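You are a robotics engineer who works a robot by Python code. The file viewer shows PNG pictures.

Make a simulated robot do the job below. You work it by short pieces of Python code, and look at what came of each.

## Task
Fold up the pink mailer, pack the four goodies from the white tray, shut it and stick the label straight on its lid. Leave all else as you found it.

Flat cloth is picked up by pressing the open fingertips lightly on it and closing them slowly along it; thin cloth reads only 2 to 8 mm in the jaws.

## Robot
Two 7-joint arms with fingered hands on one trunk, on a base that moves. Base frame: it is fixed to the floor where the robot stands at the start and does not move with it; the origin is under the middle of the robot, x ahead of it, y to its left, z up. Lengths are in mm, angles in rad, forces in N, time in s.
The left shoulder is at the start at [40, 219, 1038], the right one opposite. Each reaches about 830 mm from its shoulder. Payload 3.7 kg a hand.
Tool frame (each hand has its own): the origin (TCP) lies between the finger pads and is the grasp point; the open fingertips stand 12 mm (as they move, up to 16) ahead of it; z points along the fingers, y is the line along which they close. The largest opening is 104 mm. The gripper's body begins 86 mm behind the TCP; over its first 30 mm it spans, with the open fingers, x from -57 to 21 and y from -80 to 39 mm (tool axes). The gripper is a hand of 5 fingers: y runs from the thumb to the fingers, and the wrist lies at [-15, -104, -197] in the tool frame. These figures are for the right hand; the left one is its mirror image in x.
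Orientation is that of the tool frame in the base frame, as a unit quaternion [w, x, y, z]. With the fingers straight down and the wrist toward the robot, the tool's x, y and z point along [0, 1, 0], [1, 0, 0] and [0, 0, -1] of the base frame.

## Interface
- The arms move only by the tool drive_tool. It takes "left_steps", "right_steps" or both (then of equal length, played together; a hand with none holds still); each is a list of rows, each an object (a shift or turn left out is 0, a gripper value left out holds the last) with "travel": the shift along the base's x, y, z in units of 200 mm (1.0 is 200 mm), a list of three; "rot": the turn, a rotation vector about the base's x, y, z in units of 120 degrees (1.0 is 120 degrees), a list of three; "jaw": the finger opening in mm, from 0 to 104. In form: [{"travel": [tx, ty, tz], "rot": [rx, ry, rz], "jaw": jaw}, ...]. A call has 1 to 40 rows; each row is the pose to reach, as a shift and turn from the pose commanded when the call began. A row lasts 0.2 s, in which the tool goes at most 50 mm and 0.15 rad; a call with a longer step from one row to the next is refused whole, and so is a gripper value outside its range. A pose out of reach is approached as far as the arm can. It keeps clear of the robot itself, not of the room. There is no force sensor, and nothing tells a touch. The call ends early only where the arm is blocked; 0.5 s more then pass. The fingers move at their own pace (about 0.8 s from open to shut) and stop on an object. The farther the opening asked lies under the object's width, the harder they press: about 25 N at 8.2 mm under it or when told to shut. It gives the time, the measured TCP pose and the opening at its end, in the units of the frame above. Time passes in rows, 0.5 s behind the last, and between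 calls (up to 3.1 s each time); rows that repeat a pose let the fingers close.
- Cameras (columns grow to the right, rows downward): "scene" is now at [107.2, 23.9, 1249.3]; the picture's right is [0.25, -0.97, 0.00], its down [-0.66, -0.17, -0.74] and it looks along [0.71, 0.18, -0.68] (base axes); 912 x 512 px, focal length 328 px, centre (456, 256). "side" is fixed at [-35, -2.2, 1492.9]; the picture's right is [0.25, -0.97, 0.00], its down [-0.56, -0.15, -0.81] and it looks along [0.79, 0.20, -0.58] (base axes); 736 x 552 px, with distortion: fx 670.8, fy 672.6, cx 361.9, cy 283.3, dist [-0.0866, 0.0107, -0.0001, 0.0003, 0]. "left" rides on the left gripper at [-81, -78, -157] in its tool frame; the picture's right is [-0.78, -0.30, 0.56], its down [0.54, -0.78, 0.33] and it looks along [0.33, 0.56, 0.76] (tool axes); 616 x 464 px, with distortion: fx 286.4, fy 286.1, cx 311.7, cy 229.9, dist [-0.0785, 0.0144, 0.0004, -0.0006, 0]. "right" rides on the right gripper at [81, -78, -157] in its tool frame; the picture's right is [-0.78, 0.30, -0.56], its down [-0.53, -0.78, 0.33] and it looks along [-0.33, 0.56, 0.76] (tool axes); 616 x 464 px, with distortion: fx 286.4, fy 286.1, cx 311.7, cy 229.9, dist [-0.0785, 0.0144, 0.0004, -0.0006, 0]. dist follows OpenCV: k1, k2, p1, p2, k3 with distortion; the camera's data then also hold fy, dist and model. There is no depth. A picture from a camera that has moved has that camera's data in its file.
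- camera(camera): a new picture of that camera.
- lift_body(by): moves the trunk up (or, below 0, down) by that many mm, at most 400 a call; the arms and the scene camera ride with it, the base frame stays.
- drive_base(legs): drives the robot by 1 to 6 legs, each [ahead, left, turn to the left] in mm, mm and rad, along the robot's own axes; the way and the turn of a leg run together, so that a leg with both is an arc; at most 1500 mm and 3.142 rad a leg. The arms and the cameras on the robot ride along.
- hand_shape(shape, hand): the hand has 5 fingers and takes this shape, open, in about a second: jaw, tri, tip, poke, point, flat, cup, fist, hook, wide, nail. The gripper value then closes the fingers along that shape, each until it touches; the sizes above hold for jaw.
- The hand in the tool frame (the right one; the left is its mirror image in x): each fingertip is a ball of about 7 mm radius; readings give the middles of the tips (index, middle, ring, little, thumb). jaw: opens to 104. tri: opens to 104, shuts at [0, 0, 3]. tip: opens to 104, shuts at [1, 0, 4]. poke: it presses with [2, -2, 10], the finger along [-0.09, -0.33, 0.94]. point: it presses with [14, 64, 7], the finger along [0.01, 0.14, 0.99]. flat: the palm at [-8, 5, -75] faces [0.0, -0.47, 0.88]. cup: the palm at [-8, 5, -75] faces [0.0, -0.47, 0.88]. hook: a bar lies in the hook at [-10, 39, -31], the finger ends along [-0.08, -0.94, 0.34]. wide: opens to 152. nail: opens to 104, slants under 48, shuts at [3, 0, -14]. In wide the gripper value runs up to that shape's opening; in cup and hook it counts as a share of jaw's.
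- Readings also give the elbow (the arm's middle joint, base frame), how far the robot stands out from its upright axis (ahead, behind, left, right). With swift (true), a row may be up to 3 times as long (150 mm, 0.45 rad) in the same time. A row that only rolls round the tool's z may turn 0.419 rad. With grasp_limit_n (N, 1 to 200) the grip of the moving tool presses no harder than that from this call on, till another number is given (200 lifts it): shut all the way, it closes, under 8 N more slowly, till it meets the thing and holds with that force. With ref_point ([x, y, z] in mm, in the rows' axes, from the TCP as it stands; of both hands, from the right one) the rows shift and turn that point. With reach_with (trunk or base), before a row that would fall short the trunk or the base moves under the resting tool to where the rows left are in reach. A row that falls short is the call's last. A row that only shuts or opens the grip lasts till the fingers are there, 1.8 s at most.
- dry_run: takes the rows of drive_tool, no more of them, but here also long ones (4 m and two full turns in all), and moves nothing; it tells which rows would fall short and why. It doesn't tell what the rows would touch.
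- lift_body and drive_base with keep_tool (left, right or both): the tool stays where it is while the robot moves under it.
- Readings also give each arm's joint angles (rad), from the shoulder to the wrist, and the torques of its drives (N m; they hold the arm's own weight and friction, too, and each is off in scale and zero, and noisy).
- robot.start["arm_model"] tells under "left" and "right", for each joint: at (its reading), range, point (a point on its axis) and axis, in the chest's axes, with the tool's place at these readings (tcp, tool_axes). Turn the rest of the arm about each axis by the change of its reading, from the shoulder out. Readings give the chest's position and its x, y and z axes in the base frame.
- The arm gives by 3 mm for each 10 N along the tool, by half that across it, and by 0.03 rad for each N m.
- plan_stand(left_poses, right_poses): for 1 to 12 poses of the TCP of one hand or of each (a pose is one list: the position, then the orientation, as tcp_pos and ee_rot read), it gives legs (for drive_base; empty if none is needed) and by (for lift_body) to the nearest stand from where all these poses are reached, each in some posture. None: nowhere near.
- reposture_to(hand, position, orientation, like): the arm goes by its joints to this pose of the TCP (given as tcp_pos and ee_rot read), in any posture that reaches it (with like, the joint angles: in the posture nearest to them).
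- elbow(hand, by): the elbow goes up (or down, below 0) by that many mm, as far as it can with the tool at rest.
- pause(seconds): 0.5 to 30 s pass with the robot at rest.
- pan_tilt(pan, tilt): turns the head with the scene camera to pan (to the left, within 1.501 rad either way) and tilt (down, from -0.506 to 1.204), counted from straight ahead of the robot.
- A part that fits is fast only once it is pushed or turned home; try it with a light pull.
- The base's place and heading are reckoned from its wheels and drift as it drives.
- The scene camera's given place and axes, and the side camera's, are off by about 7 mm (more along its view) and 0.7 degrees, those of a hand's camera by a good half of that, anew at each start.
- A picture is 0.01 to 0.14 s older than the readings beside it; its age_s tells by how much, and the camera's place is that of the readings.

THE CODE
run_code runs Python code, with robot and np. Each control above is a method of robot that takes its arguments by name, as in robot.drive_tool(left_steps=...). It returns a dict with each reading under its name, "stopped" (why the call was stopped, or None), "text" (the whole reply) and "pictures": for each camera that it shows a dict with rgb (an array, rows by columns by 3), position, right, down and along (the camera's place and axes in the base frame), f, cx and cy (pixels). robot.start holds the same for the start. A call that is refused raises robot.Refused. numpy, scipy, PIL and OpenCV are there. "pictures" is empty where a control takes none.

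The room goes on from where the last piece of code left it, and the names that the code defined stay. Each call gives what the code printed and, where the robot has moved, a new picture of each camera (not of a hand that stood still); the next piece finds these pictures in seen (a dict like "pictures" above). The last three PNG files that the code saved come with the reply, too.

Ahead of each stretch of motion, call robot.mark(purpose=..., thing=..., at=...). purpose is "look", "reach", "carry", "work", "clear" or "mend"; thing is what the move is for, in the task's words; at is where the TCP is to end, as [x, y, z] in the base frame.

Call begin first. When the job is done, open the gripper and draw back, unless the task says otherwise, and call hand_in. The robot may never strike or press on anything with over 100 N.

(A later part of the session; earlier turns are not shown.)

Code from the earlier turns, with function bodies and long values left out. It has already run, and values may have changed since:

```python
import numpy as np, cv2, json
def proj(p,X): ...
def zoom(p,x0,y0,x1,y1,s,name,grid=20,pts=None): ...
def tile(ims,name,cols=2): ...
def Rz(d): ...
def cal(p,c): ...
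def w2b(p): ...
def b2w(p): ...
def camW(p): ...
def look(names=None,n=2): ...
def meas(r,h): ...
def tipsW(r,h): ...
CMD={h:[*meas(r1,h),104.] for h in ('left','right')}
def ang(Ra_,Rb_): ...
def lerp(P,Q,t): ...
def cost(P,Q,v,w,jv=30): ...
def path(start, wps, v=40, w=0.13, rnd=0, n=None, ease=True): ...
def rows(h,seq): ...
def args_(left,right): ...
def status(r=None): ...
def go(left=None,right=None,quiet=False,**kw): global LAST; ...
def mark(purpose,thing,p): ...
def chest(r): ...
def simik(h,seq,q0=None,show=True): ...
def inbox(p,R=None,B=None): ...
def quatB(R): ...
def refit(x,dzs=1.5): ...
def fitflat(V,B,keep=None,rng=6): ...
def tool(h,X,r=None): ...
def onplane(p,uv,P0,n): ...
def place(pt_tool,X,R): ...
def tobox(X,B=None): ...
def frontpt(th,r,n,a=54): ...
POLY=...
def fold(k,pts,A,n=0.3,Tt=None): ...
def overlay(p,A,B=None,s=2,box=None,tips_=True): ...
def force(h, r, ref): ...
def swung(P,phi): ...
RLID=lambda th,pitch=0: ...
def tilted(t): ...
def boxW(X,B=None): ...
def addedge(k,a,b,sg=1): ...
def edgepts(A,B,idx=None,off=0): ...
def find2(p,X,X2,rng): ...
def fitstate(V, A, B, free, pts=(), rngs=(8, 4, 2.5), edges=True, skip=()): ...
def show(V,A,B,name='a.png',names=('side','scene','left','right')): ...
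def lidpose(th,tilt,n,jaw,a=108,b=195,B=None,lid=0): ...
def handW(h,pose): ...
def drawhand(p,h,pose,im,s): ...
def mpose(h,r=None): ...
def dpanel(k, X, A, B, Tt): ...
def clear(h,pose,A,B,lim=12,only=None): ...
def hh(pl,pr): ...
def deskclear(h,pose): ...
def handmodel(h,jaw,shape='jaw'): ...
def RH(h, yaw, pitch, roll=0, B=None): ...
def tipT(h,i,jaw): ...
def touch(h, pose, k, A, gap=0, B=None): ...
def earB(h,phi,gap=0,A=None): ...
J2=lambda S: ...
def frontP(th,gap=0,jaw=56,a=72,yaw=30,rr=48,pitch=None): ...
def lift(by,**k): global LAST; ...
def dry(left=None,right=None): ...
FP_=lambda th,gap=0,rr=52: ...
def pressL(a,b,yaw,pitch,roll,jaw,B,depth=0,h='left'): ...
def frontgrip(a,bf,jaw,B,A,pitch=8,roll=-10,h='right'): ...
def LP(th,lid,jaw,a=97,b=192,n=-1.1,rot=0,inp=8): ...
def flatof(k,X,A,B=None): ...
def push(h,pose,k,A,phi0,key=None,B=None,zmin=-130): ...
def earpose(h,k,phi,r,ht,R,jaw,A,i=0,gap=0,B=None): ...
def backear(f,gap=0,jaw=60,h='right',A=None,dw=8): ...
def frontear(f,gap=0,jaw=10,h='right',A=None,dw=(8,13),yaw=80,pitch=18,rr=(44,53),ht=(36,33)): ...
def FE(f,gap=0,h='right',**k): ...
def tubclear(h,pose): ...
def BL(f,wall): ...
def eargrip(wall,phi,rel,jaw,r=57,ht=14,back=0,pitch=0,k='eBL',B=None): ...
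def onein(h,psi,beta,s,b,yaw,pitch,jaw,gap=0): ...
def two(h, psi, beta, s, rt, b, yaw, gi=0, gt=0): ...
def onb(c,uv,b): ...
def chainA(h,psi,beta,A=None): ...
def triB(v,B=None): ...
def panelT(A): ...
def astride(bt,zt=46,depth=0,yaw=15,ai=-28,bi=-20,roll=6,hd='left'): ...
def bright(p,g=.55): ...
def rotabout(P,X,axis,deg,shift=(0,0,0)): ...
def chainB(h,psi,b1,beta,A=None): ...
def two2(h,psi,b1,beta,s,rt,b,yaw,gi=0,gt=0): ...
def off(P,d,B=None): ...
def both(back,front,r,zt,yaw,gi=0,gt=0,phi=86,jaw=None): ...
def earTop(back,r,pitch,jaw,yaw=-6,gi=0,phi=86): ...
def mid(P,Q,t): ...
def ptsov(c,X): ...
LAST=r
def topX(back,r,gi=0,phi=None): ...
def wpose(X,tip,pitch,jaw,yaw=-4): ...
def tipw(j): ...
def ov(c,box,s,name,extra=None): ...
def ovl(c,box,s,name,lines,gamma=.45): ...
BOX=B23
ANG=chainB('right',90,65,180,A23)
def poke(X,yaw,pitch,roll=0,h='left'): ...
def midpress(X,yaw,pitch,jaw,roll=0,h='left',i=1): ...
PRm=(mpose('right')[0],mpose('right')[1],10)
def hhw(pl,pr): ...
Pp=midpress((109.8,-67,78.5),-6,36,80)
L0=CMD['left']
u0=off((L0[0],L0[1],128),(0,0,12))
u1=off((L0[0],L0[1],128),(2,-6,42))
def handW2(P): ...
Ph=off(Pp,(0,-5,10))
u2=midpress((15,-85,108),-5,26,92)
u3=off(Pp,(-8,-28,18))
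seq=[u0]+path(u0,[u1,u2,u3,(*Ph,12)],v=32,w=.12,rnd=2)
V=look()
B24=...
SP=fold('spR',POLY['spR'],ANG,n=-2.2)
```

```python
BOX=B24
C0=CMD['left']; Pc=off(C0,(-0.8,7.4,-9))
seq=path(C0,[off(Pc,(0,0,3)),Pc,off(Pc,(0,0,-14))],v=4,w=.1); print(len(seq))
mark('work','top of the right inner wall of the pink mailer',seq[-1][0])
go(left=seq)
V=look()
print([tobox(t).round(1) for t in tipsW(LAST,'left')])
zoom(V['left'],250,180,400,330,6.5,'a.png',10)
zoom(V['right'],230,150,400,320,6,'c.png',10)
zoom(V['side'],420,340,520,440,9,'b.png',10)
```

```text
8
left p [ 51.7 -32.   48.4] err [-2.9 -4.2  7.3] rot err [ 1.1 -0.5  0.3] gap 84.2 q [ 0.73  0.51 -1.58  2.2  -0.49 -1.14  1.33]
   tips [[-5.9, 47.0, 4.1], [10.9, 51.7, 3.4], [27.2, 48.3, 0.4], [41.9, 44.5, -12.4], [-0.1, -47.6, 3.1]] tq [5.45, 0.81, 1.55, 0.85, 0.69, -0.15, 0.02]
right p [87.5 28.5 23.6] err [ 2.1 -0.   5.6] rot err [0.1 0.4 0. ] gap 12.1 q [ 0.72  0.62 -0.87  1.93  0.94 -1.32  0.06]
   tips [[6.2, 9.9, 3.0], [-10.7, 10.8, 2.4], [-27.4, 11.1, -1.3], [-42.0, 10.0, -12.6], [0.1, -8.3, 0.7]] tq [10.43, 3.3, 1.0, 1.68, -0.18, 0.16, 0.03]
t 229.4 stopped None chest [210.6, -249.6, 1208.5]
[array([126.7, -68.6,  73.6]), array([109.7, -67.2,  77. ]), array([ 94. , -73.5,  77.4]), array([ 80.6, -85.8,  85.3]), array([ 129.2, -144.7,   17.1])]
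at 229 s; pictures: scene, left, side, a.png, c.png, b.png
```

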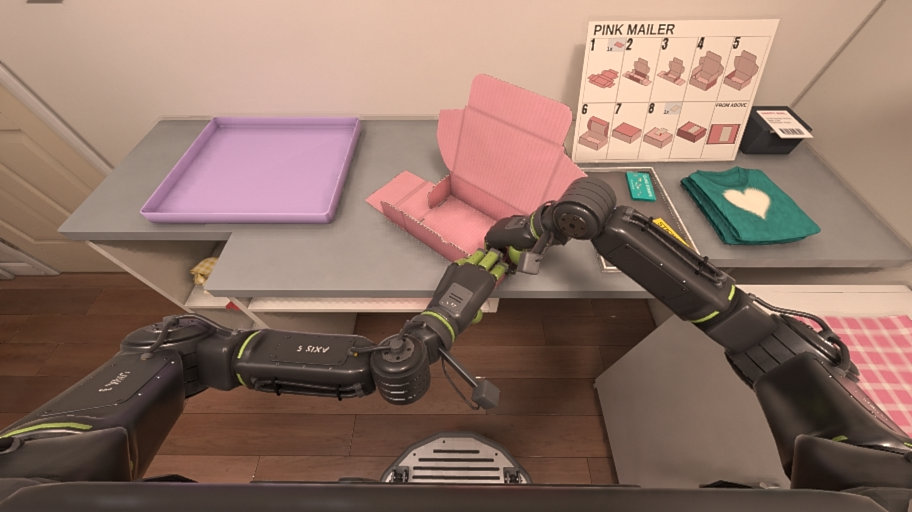

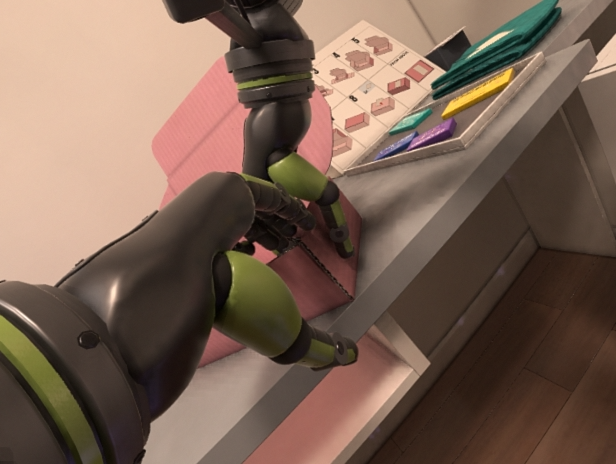

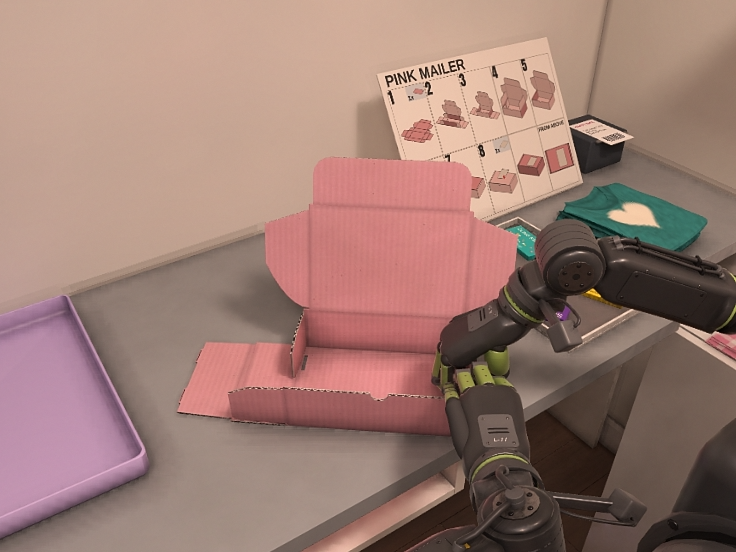

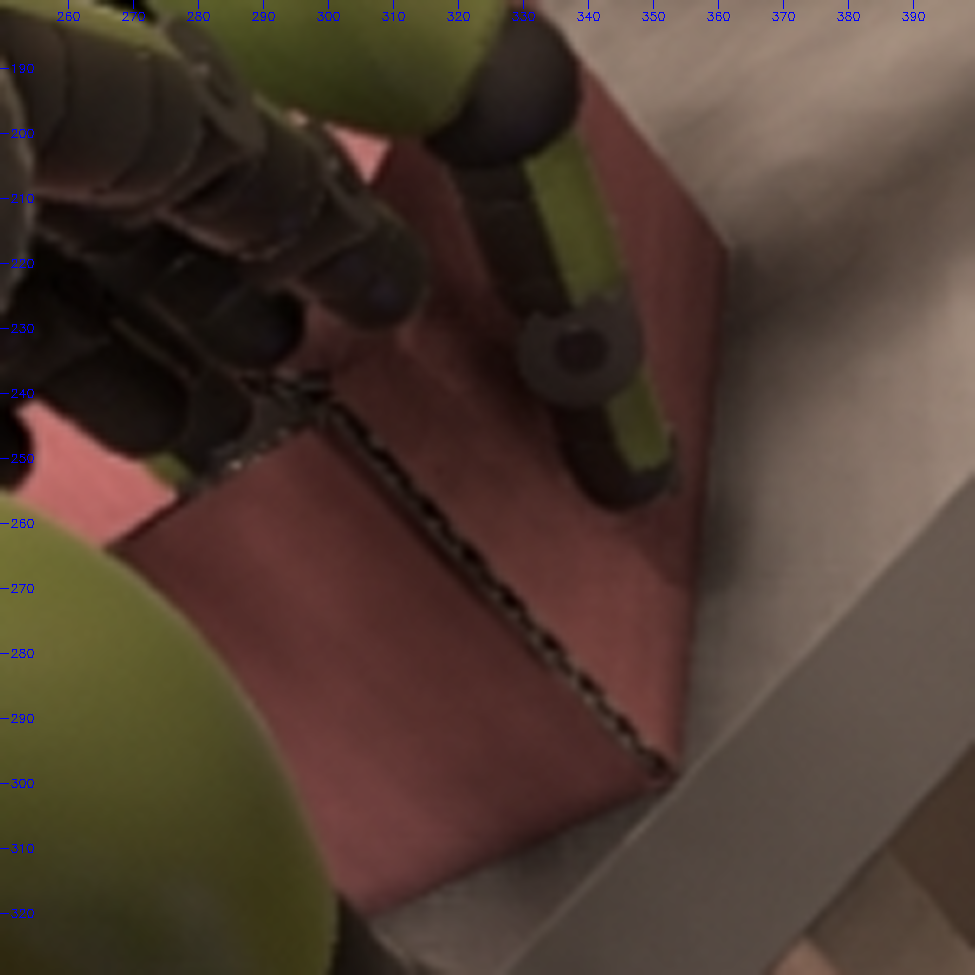

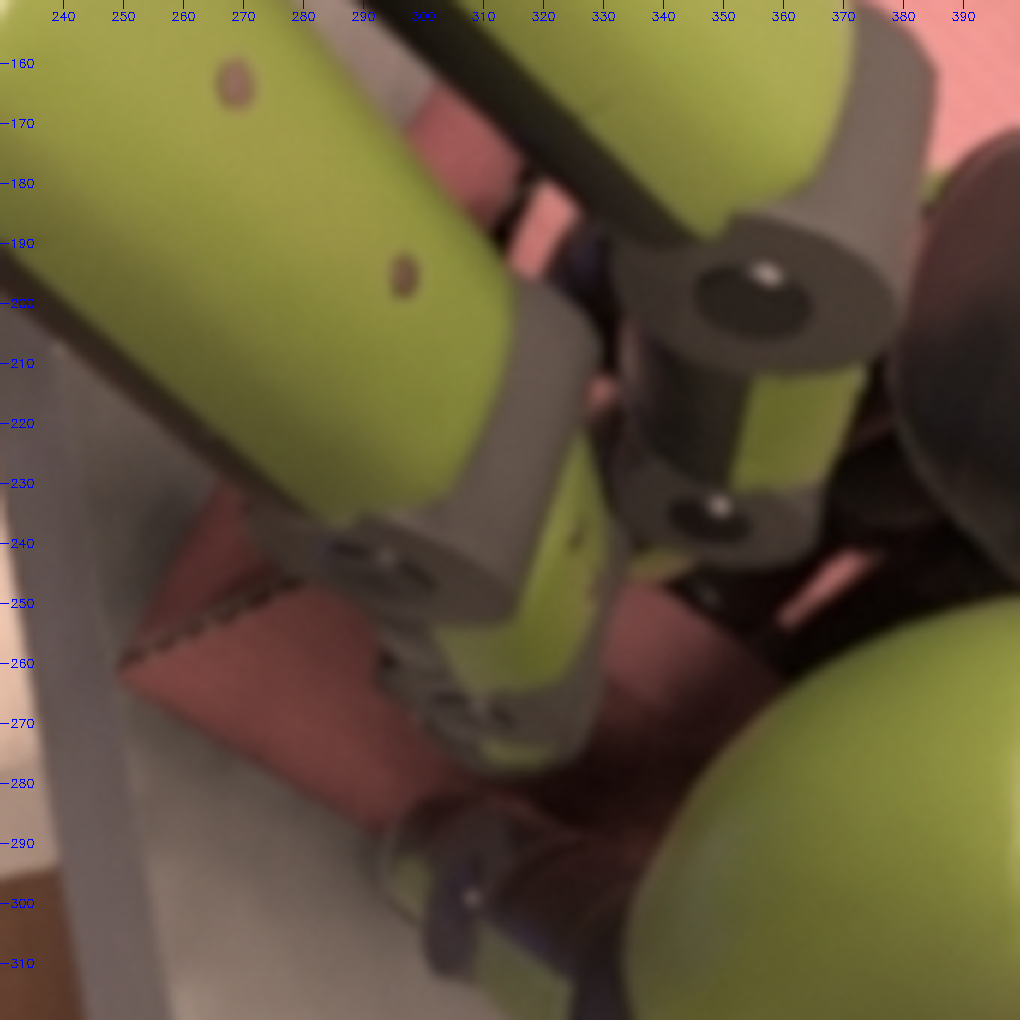

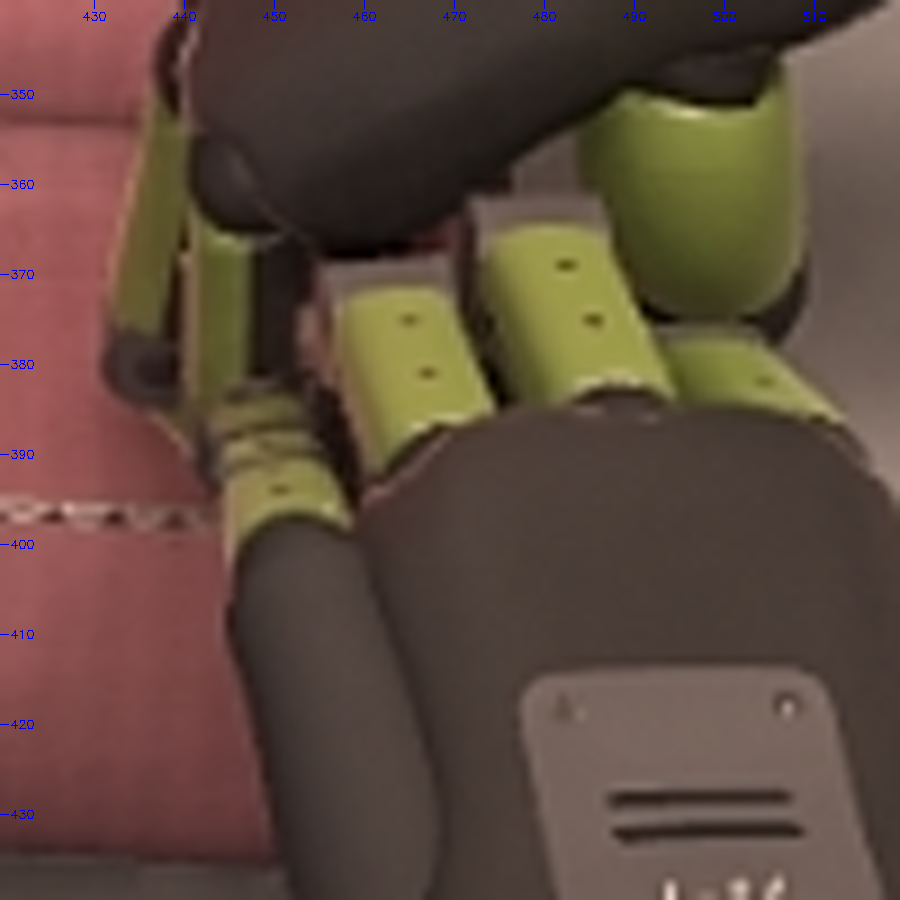

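```python
Vb=V
PR=CMD['right']
mark('work','right inner wall of the pink mailer',PR[0])
go(right=[PR,PR,PR],grasp_limit_n=9)
V=look()
def cmp(c,box,s,name,Vs):
    tile([np.clip(255*(cv2.resize(v[c]['rgb'][box[1]:box[3],box[0]:box[2]],None,fx=s,fy=s,interpolation=cv2.INTER_CUBIC)/200.)**.6,0,255).astype(np.uint8) for v in Vs],name,cols=len(Vs))
cmp('left',(270,200,330,270),12,'a.png',[Vb,V]); cmp('right',(290,215,380,305),8,'b.png',[Vb,V])
print([tobox(t).round(1) for t in tipsW(LAST,'left')])
```

```text
left p [ 52.5 -30.   49.7] err [-2.2 -2.2  8.6] rot err [ 1.3 -0.6  0.2] gap 82.9 q [ 0.73  0.51 -1.58  2.2  -0.5  -1.14  1.33]
   tips [[-5.9, 47.0, 4.1], [11.3, 49.9, 4.2], [27.2, 48.3, 0.4], [41.6, 45.1, -13.9], [-0.1, -47.6, 3.1]] tq [5.2, 1.02, 0.66, 0.47, 1.41, -0.21, -0.05]
right p [87.  29.6 24.3] err [1.5 1.1 6.3] rot err [ 0.1  0.2 -0.1] gap 9.8 q [ 0.72  0.62 -0.87  1.93  0.94 -1.33  0.06]
   tips [[5.6, 10.8, 4.8], [-10.4, 11.4, 3.1], [-27.3, 12.4, -2.5], [-42.1, 11.1, -11.9], [0.1, -9.5, 1.9]] tq [11.54, 3.34, 1.39, 1.79, -0.45, 0.04, 0.0]
t 230.5 stopped None chest [211.1, -249.3, 1208.5]
[array([126.1, -66.7,  75. ]), array([108.7, -66.2,  76.7]), array([ 93.3, -71.5,  78.8]), array([ 80.3, -84.3,  88.3]), array([ 128.5, -142.6,   18.3])]
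at 230 s; pictures: scene, side, a.png, b.png
```

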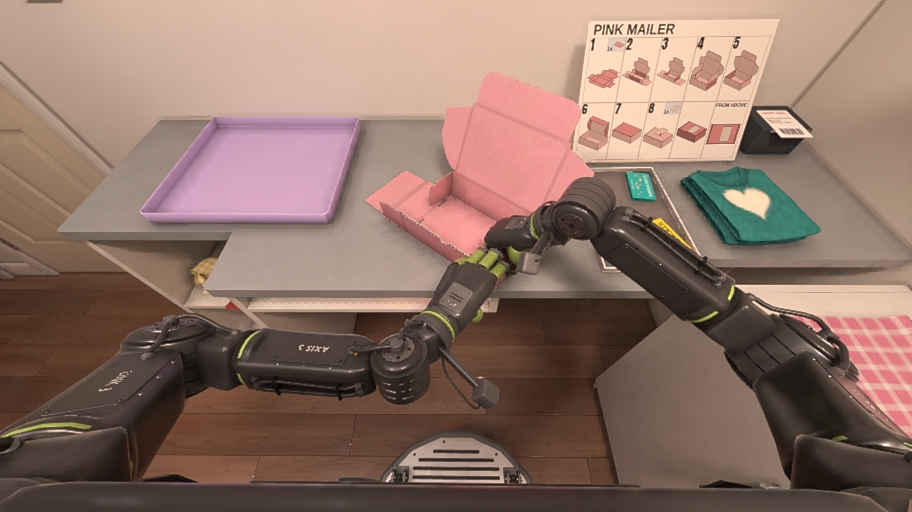

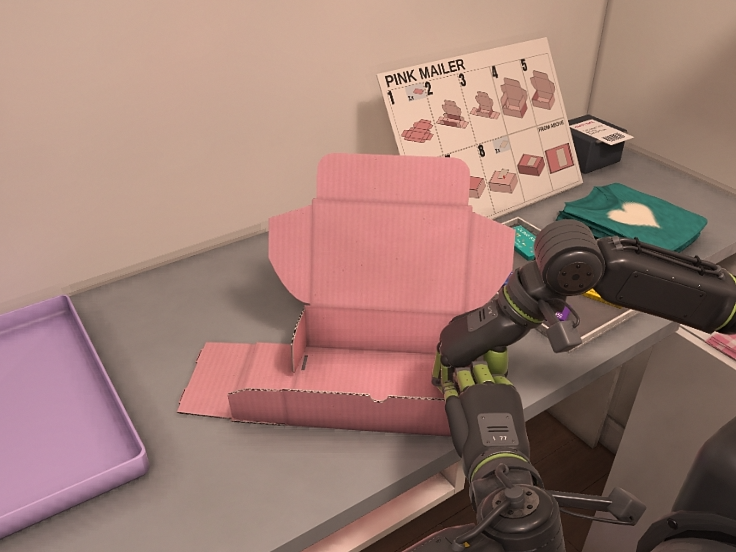

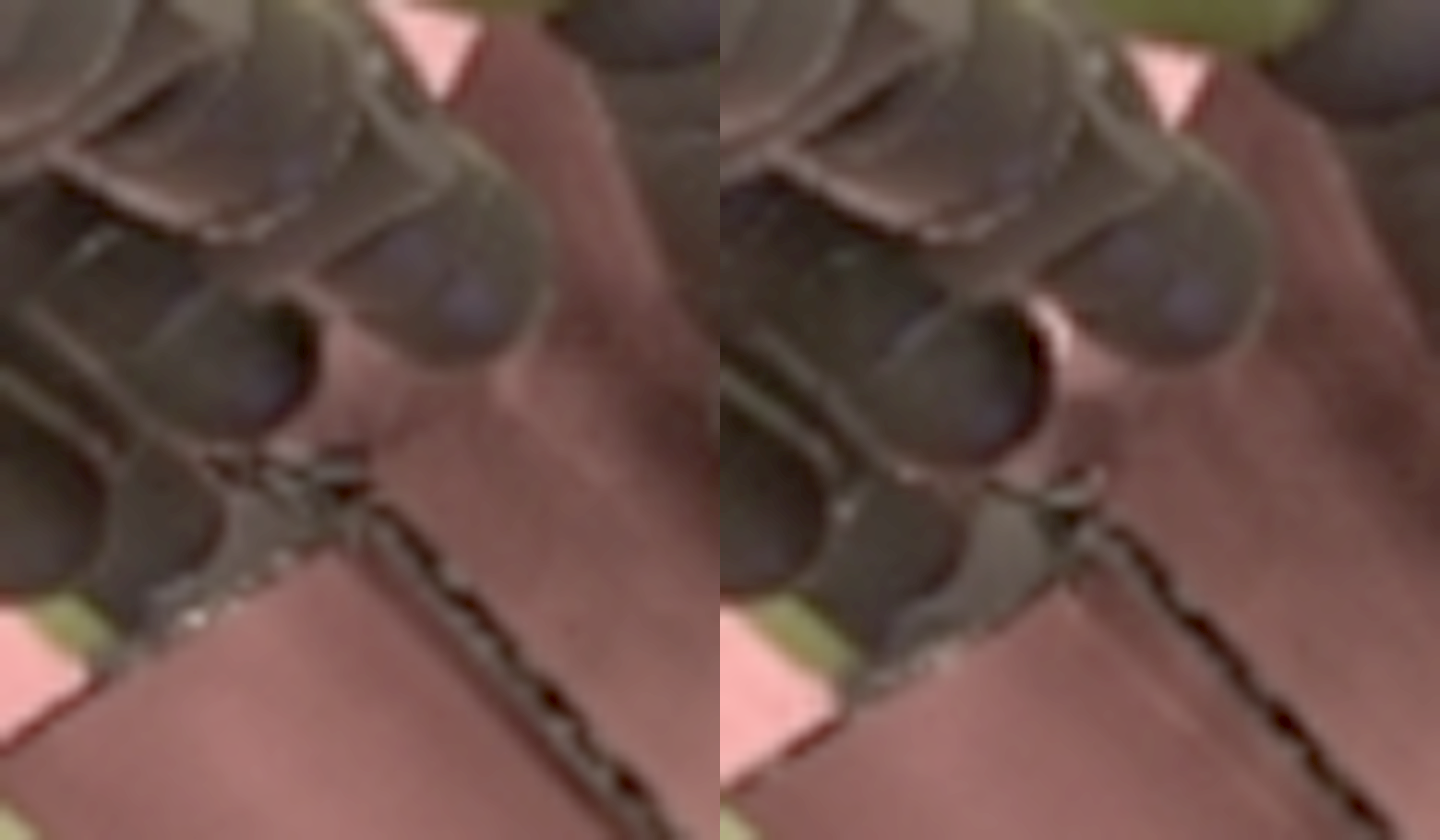

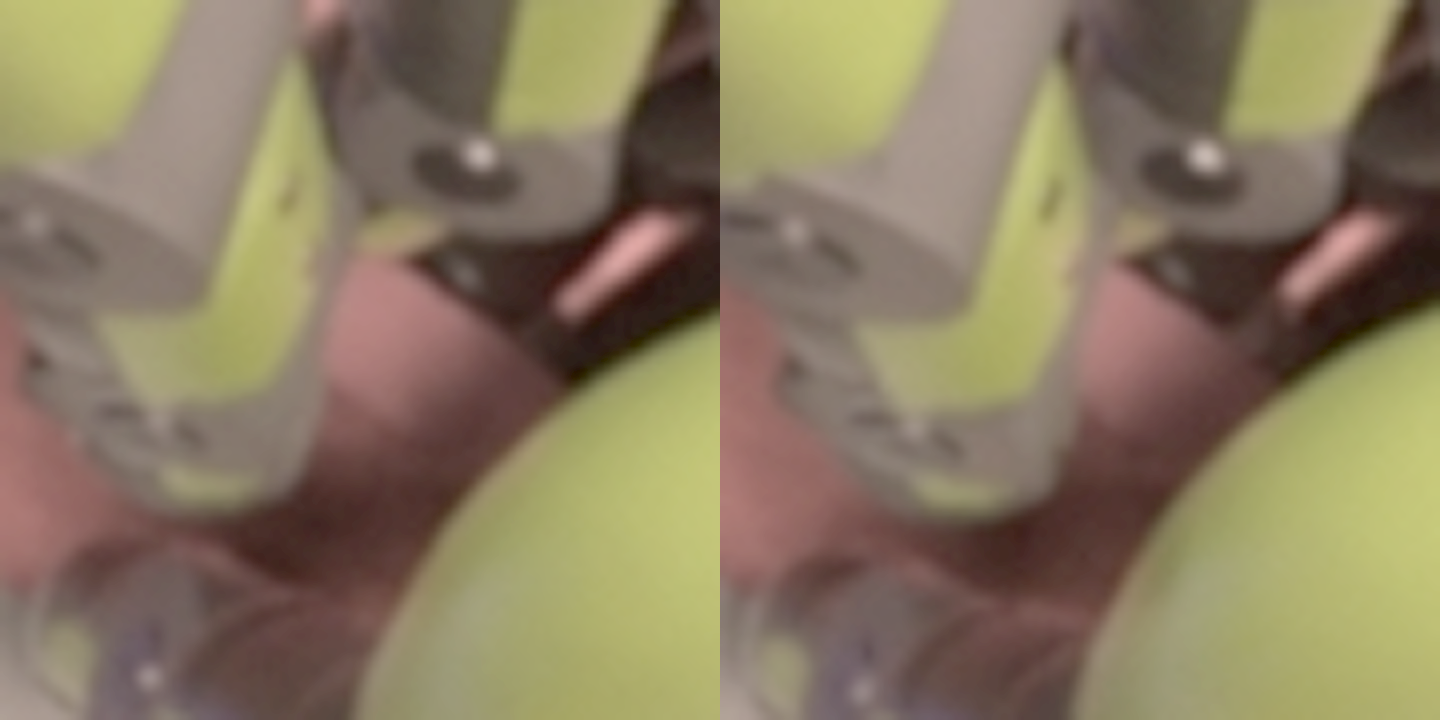

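```python
PL=CMD['left']; PR=CMD['right']
Ro=off((PR[0],PR[1],21),(-4.5,0,4.5))
mark('mend','right inner wall of the pink mailer',Ro[0])
go(left=[off(PL,(0,0,7)),off(PL,(0,0,14)),off(PL,(0,0,14)),off(PL,(0,0,14)),off(PL,(0,0,10)),off(PL,(0,0,6))],
   right=[off(PR,(0,0,3)),off((PR[0],PR[1],14),(-2,0,4.5)),Ro,Ro,Ro,Ro],grasp_limit_n=200)
Vb=V; V=look()
cmp('left',(270,200,330,270),12,'a.png',[Vb,V]); cmp('right',(290,215,380,305),8,'b.png',[Vb,V])
print([tobox(t).round(1) for t in tipsW(LAST,'left')]);print([tobox(t).round(1) for t in tipsW(LAST,'right')])
```

```text
left p [ 55.  -29.7  51.7] err [ 0.4 -1.9  4.6] rot err [ 0.8 -0.5  0.1] gap 81.6 q [ 0.73  0.5  -1.57  2.21 -0.48 -1.14  1.32]
   tips [[-5.9, 47.0, 4.1], [11.2, 46.4, 3.1], [27.2, 48.3, 0.4], [41.7, 47.0, -14.1], [-0.1, -47.6, 3.1]] tq [6.14, 1.16, 2.41, 1.33, 0.18, -0.12, 0.07]
right p [85.5 33.6 23.7] err [3.5 2.3 1.2] rot err [-0.1  0.1 -0.1] gap 22.3 q [ 0.74  0.61 -0.88  1.91  0.94 -1.34  0.06]
   tips [[5.7, 17.0, 3.5], [-10.9, 17.6, 2.8], [-26.8, 15.7, -1.1], [-41.3, 17.2, -12.5], [-1.8, -15.1, 1.9]] tq [14.85, 1.81, 3.03, 2.78, 0.05, 0.84, 0.06]
t 232.2 stopped None chest [212.1, -249.6, 1208.5]
[array([127.9, -64.6,  76.7]), array([111. , -67.6,  77.1]), array([ 95.1, -69.4,  80.4]), array([ 81.7, -80.7,  91.2]), array([ 130.4, -141. ,   20.6])]
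[array([ 93.8, -42.5,  18.5]), array([ 92.9, -25.9,  19.1]), array([ 94.3, -10. ,  23.1]), array([91.5,  4.5, 34.2]), array([125.5, -34.7,  23.4])]
at 232 s; pictures: scene, right, side, a.png, b.png
```

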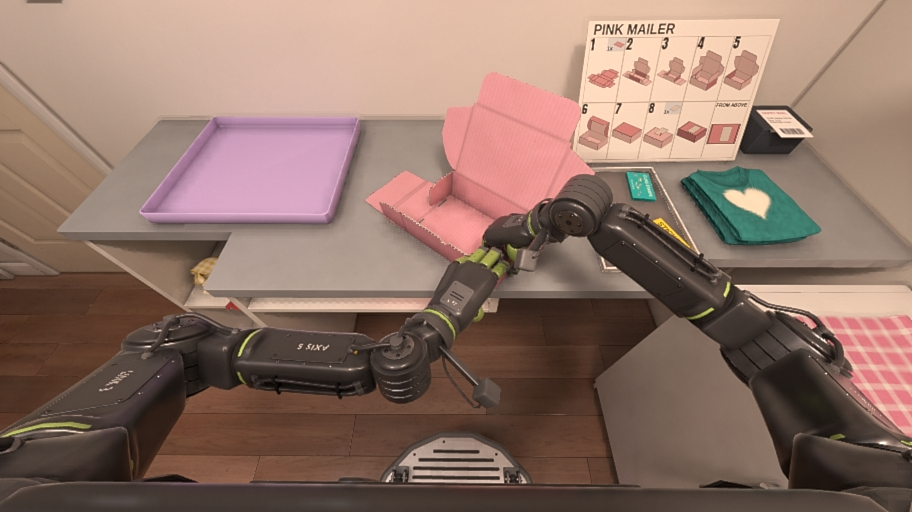

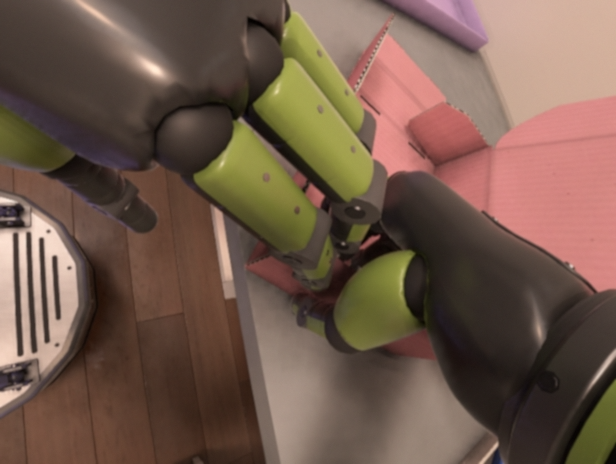

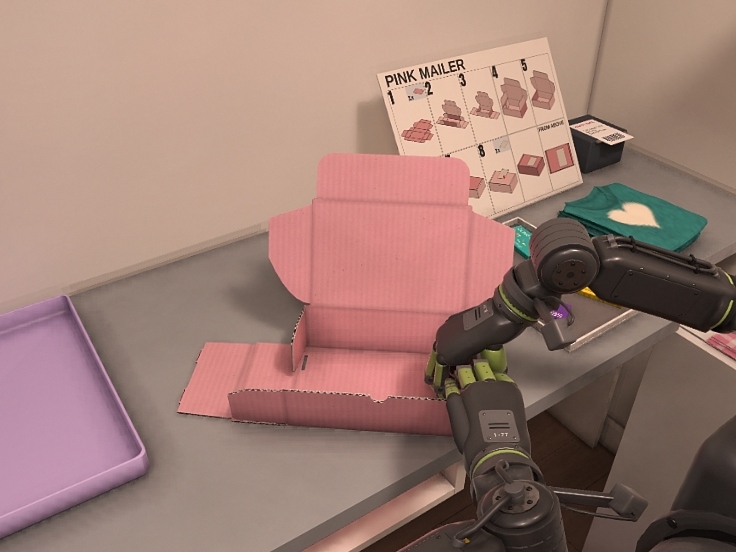

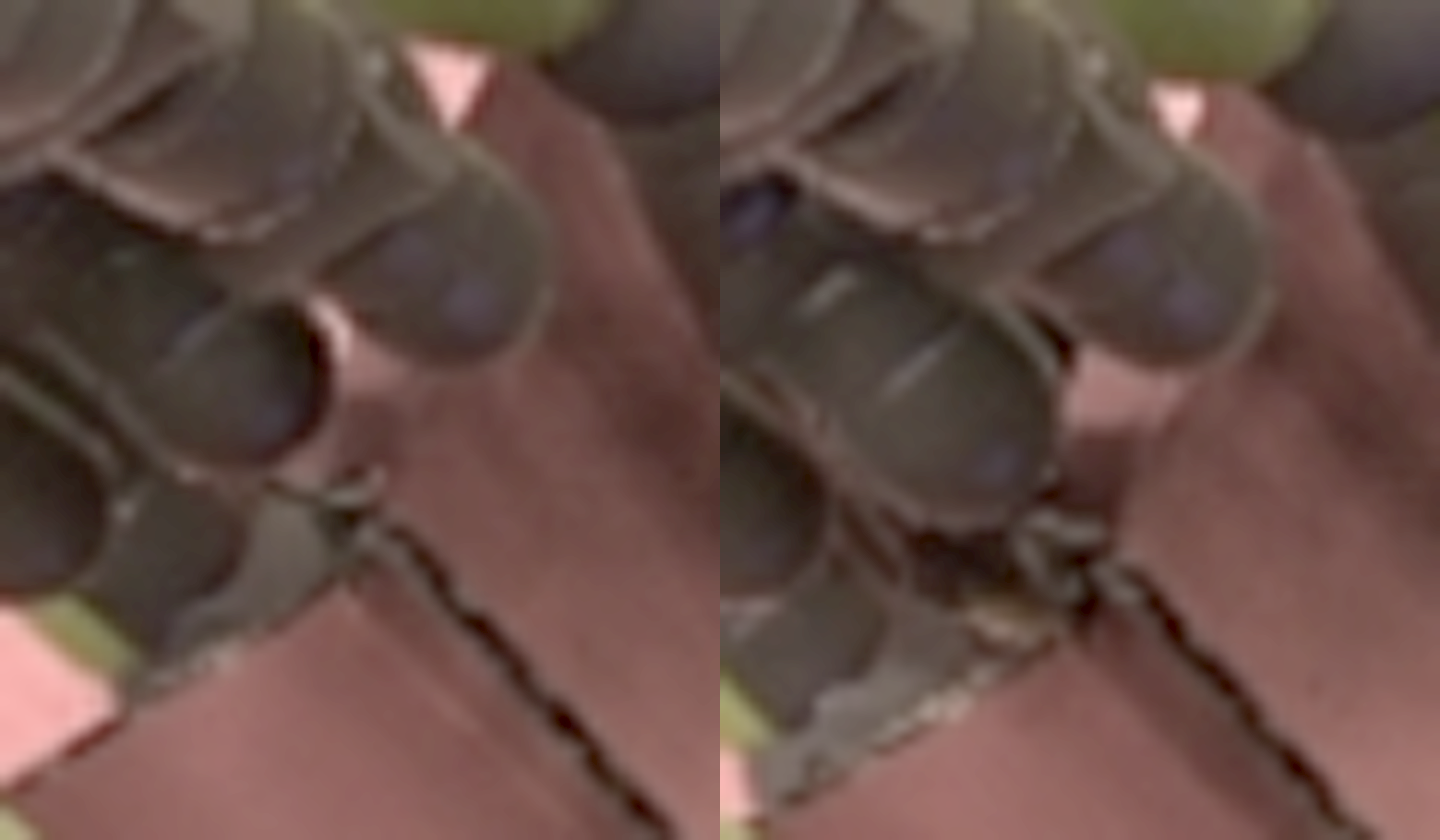

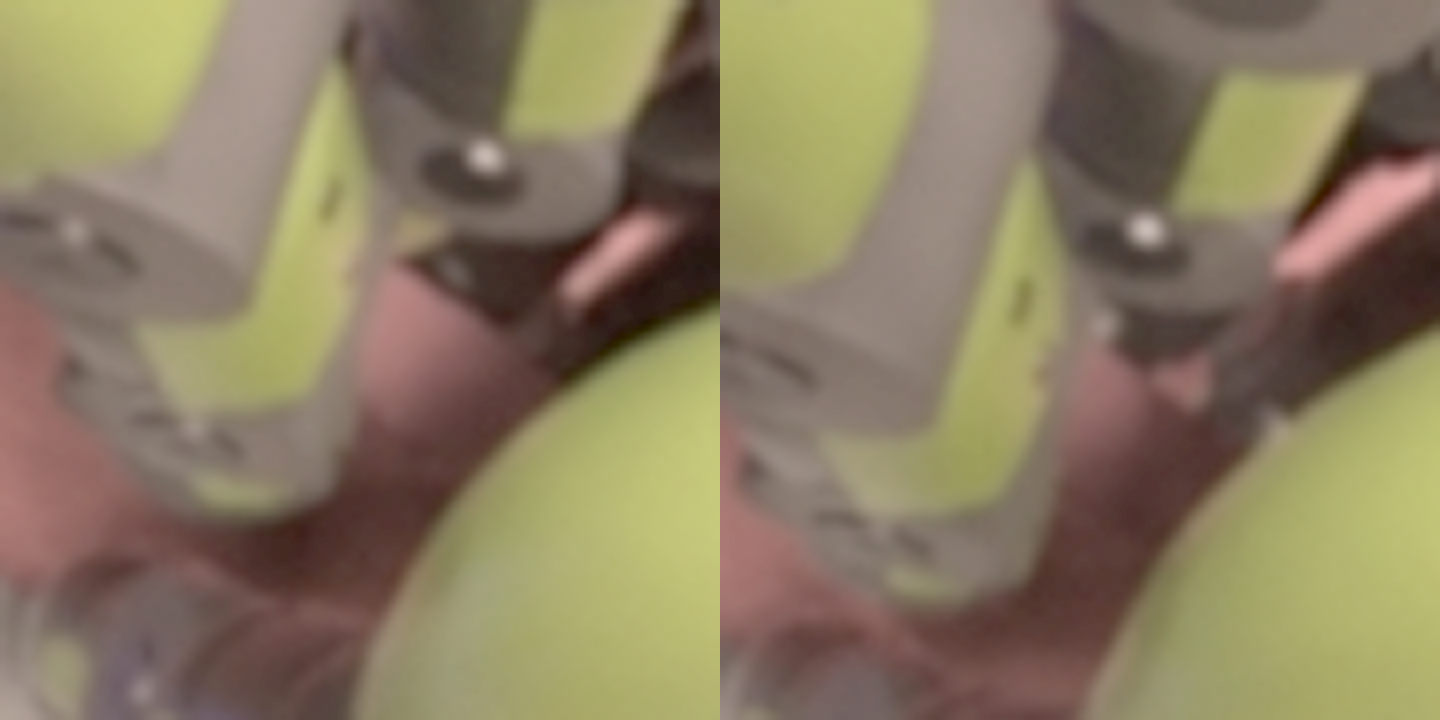

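```python
PL=CMD['left']; PR=CMD['right']
js=[18,15,12,9,6,0,0,0,0]; da=[.8,1.6,2.4,3,3,3,3,3,3]
seqR=[off((PR[0],PR[1],j),(d,0,0)) for j,d in zip(js,da)]
seqL=[PL]*6+[off(PL,(-.3,0,-3)),off(PL,(-.6,0,-6)),off(PL,(-.8,0,-8))]
mark('work','right inner wall of the pink mailer',seqR[-1][0])
go(left=seqL,right=seqR)
Vb=V; V=look()
cmp('left',(270,200,330,270),12,'a.png',[Vb,V]); cmp('right',(290,215,380,305),8,'b.png',[Vb,V])
print([tobox(t).round(1) for t in tipsW(LAST,'left')]);print([tobox(t).round(1) for t in tipsW(LAST,'right')])
```

```text
left p [ 53.2 -27.6  47. ] err [-0.8 -0.3  7.9] rot err [ 1.7 -1.   0.2] gap 82.9 q [ 0.73  0.51 -1.58  2.2  -0.51 -1.13  1.35]
   tips [[-5.9, 47.0, 4.1], [10.6, 50.4, 2.7], [27.2, 48.3, 0.4], [41.7, 47.0, -14.1], [-0.1, -47.6, 3.1]] tq [4.09, 1.99, -0.13, -0.94, 1.69, -0.37, -0.02]
right p [87.5 28.5 22.9] err [ 3.2 -0.9  0.4] rot err [-0.1  0.1  0. ] gap 11.5 q [ 0.73  0.62 -0.87  1.92  0.94 -1.33  0.06]
   tips [[3.9, 11.9, 3.2], [-10.2, 12.3, 2.8], [-27.2, 12.6, 0.5], [-42.2, 11.5, -12.2], [-0.7, -7.1, 0.6]] tq [14.84, 1.09, 2.97, 3.38, 0.4, 1.03, 0.18]
t 234.9 stopped None chest [212.1, -249.8, 1208.2]
[array([125.1, -64.5,  72.7]), array([108.5, -64.6,  75.9]), array([ 92.3, -69.4,  76.4]), array([ 79. , -80.9,  87. ]), array([ 127.6, -139.9,   15.3])]
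[array([103.5, -43.4,  18.5]), array([102.9, -29.3,  18.8]), array([102.2, -12.3,  21. ]), array([101.8,   2.7,  33.7]), array([122.1, -38.6,  23. ])]
at 235 s; pictures: scene, right, left, side, a.png, b.png
```

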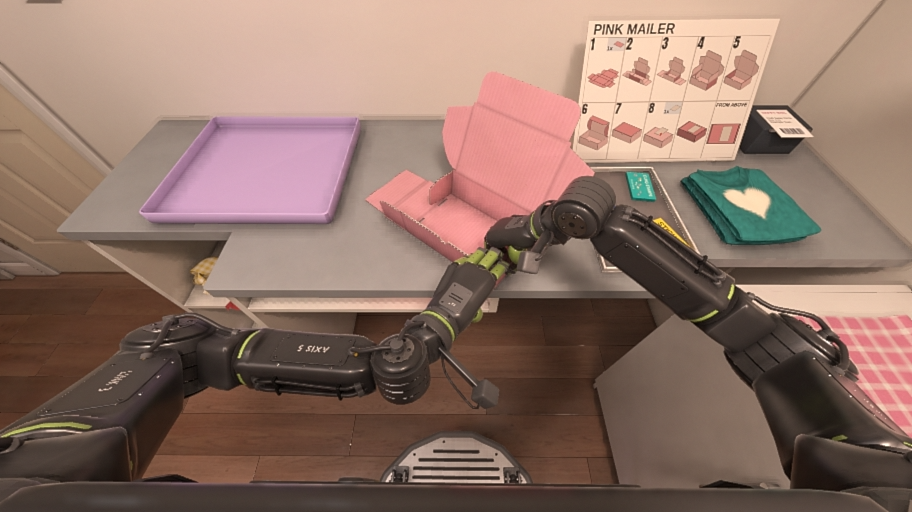

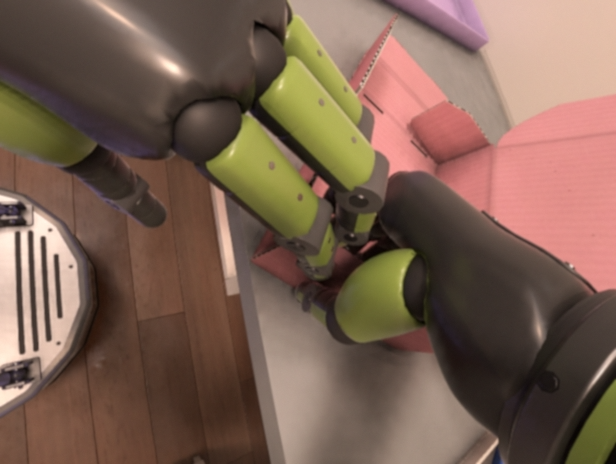

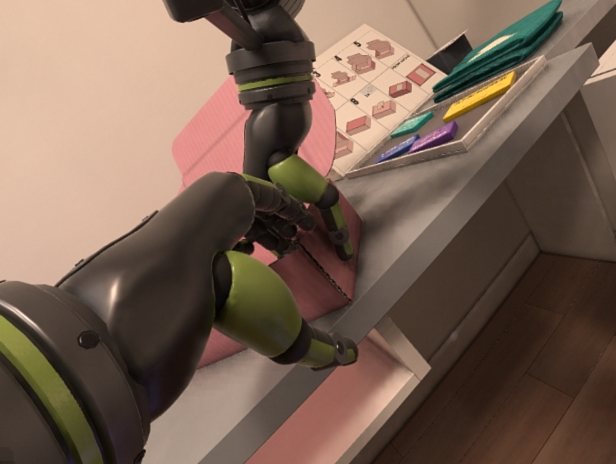

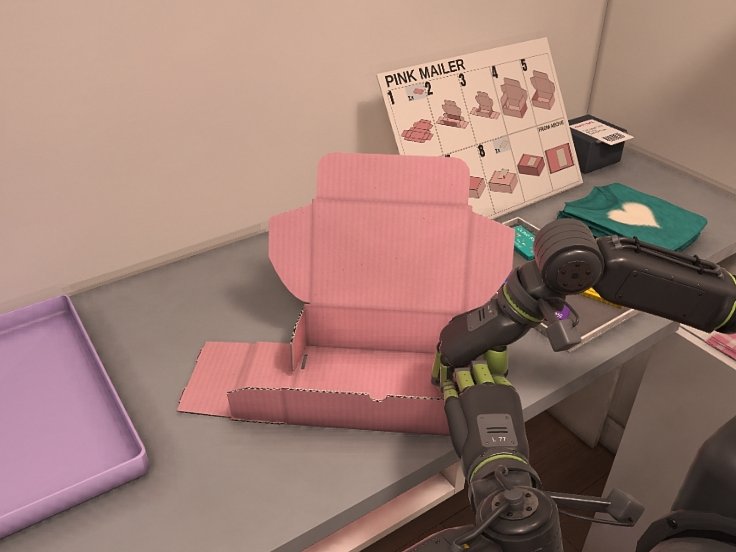

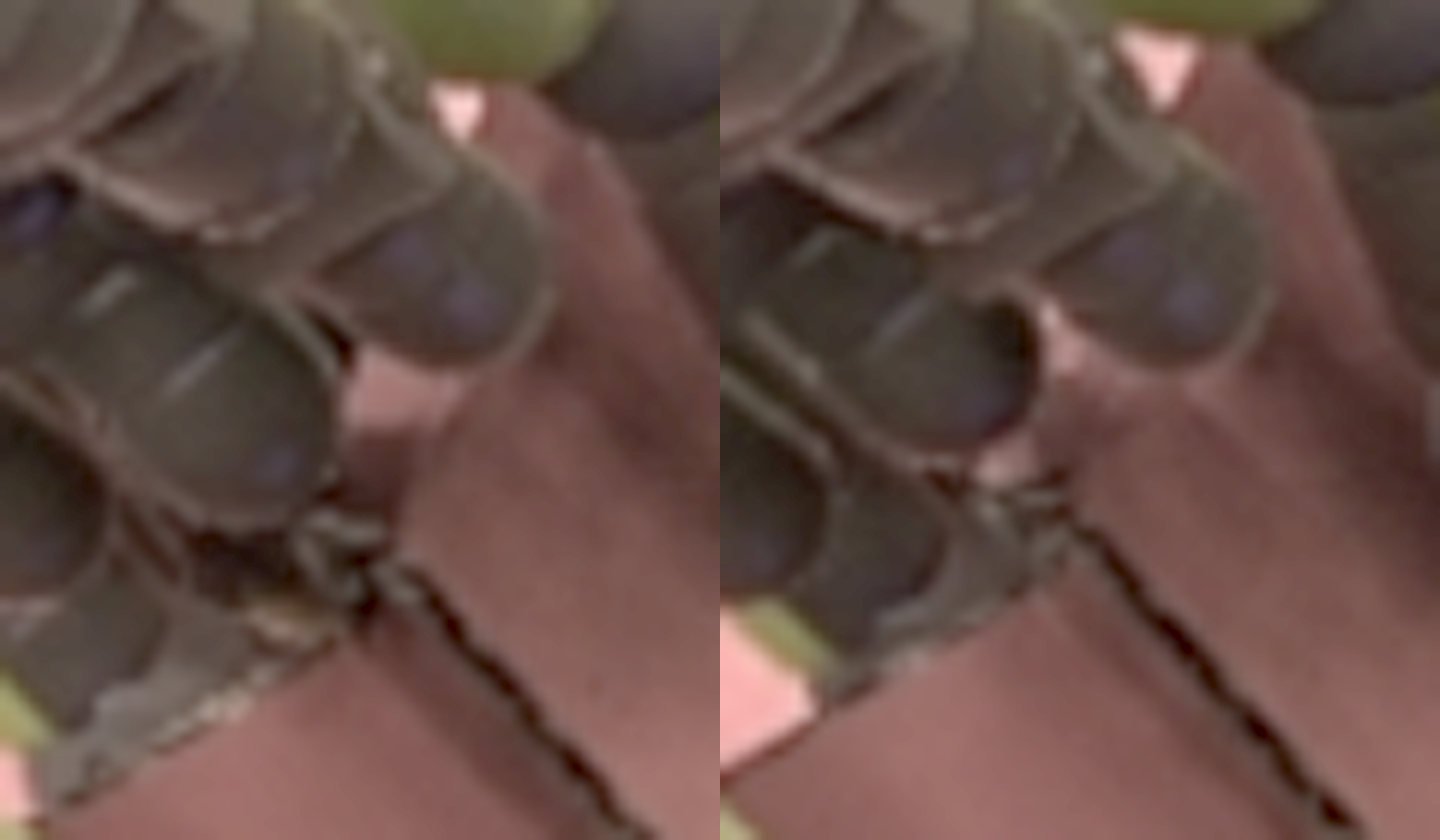

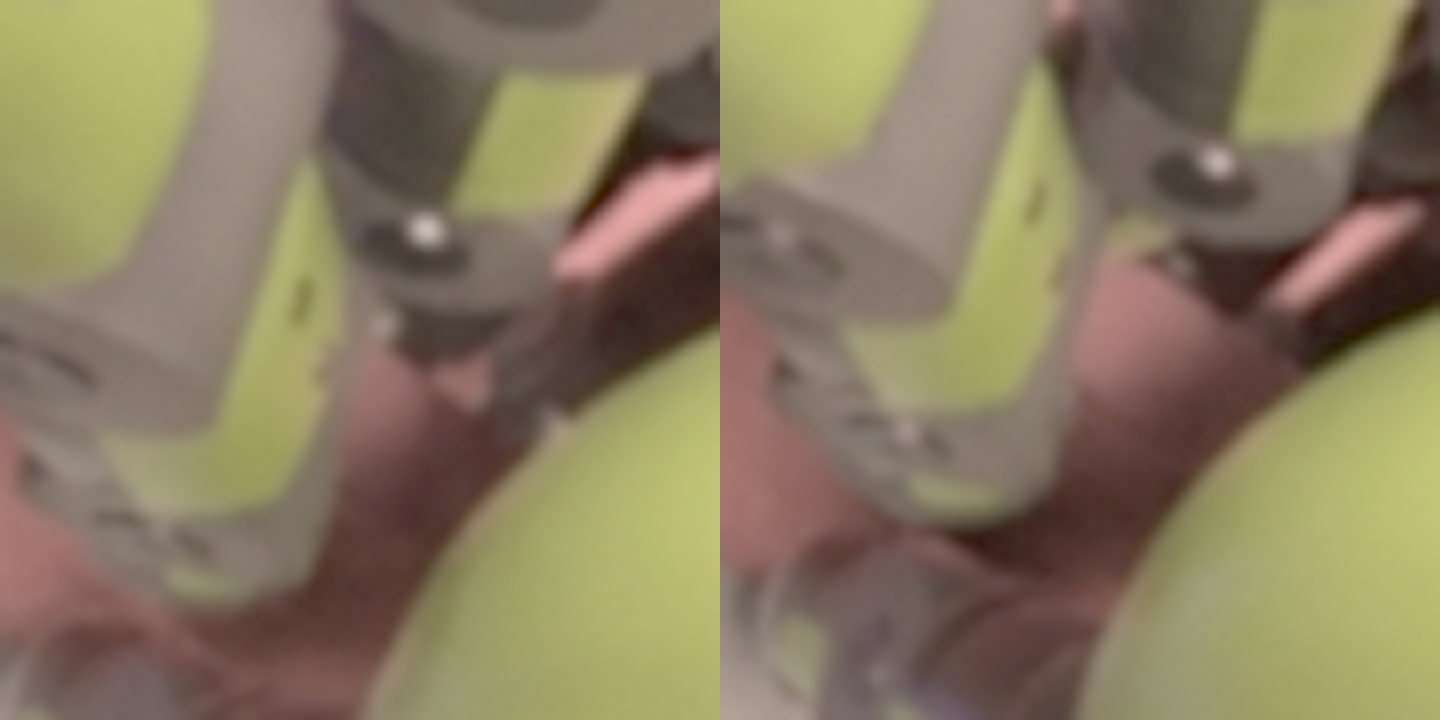

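```python
A25,B25=fitstate(V,{**ANG,'back':85,'front':83.5},BOX,['front','back','lid','x','y','yaw'],skip=('eFR','eBR','eBL','spR','inR','outR','eFL'),rngs=(6,3,2.5))
pe=[('side','eBL',(-182,124),(292,341))]
BOX=B25; ANG={**A25,'eBL':88}
PL=CMD['left']; PR=CMD['right']
Ph=wpose(topX(84.5,16)+[0,0,16],tipw(145),0,145,yaw=-3)
u0=off(PL,(0,0,12)); u1=off(PL,(-4,-14,36)); u2=midpress((10,-75,112),-5,22,100); u3=off(Ph,(12,-22,14)); u3=(u3[0],u3[1],132)
seq=[u0]+path(u0,[(*u1,18),u2,u3,(*Ph,14)],v=34,w=.12,rnd=2)
for q in seq: print(tobox(q[0]).round(0),round(q[2]),hhw(handW2(q),PRm)[0],clear('left',handW2(q),ANG,BOX,lim=10))
bax=Rz(BOX[1])@np.array([0,1.,0]); Xc=boxW((112.5,-38,21)).ravel()
R1=rotabout(PR,Xc,bax,12)
sr=[PR]*4+path(PR,[R1],n=4); sr+=[sr[-1]]*(len(seq)-len(sr))
dry(left=seq,right=sr)
```

```text
fit {'front': 82.7, 'back': 84.0, 'lid': -17.8, 'x': 23.5, 'y': 132.8, 'yaw': -38.9} {'dustR': 36, 'tuck': 117, 'inL': 78, 'dustL': 68, 'front': 5} pts 
[ 124. -106.   51.] 80 6.6 {'front': (8.8, (27, 47, 0)), 'eFR': (1.4, (11, 47, 4)), 'outR': (1.9, (11, 47, 4)), 'spR': (-2.7, (11, 47, 4)), 'inR': (-2.9, (11, 47, 4))}
[ 123. -110.   58.] 80 7.0 {'eFR': (9.0, (11, 47, 4)), 'outR': (8.8, (11, 47, 4)), 'spR': (4.7, (11, 47, 4)), 'inR': (4.5, (11, 47, 4))}
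[ 108. -119.   75.] 83 8.0 {}
[  77. -123.   84.] 89 8.2 {}
[  46. -122.   89.] 96 23.7 {}
[  16. -112.   93.] 103 48.3 {}
[-12. -96.  94.] 111 73.0 {}
[-37. -75.  94.] 118 96.4 {}
[-52. -63.  94.] 122 110.2 {}
[-62. -54.  93.] 125 118.3 {}
[-71. -45.  92.] 129 127.5 {}
[-81. -36.  91.] 132 137.4 {}
[-90. -26.  89.] 136 141.2 {'front': (9.7, (0, -59, 3))}
[-96. -16.  83.] 142 139.1 {'front': (6.5, (0, -59, 3)), 'eBL': (4.8, (11, 59, 4))}
[-99. -11.  80.] 145 137.8 {'front': (7.5, (0, -59, 3)), 'eBL': (1.2, (11, 59, 4))}
15 rows: every row is in reach
at 235 s; pictures: scene, side
```

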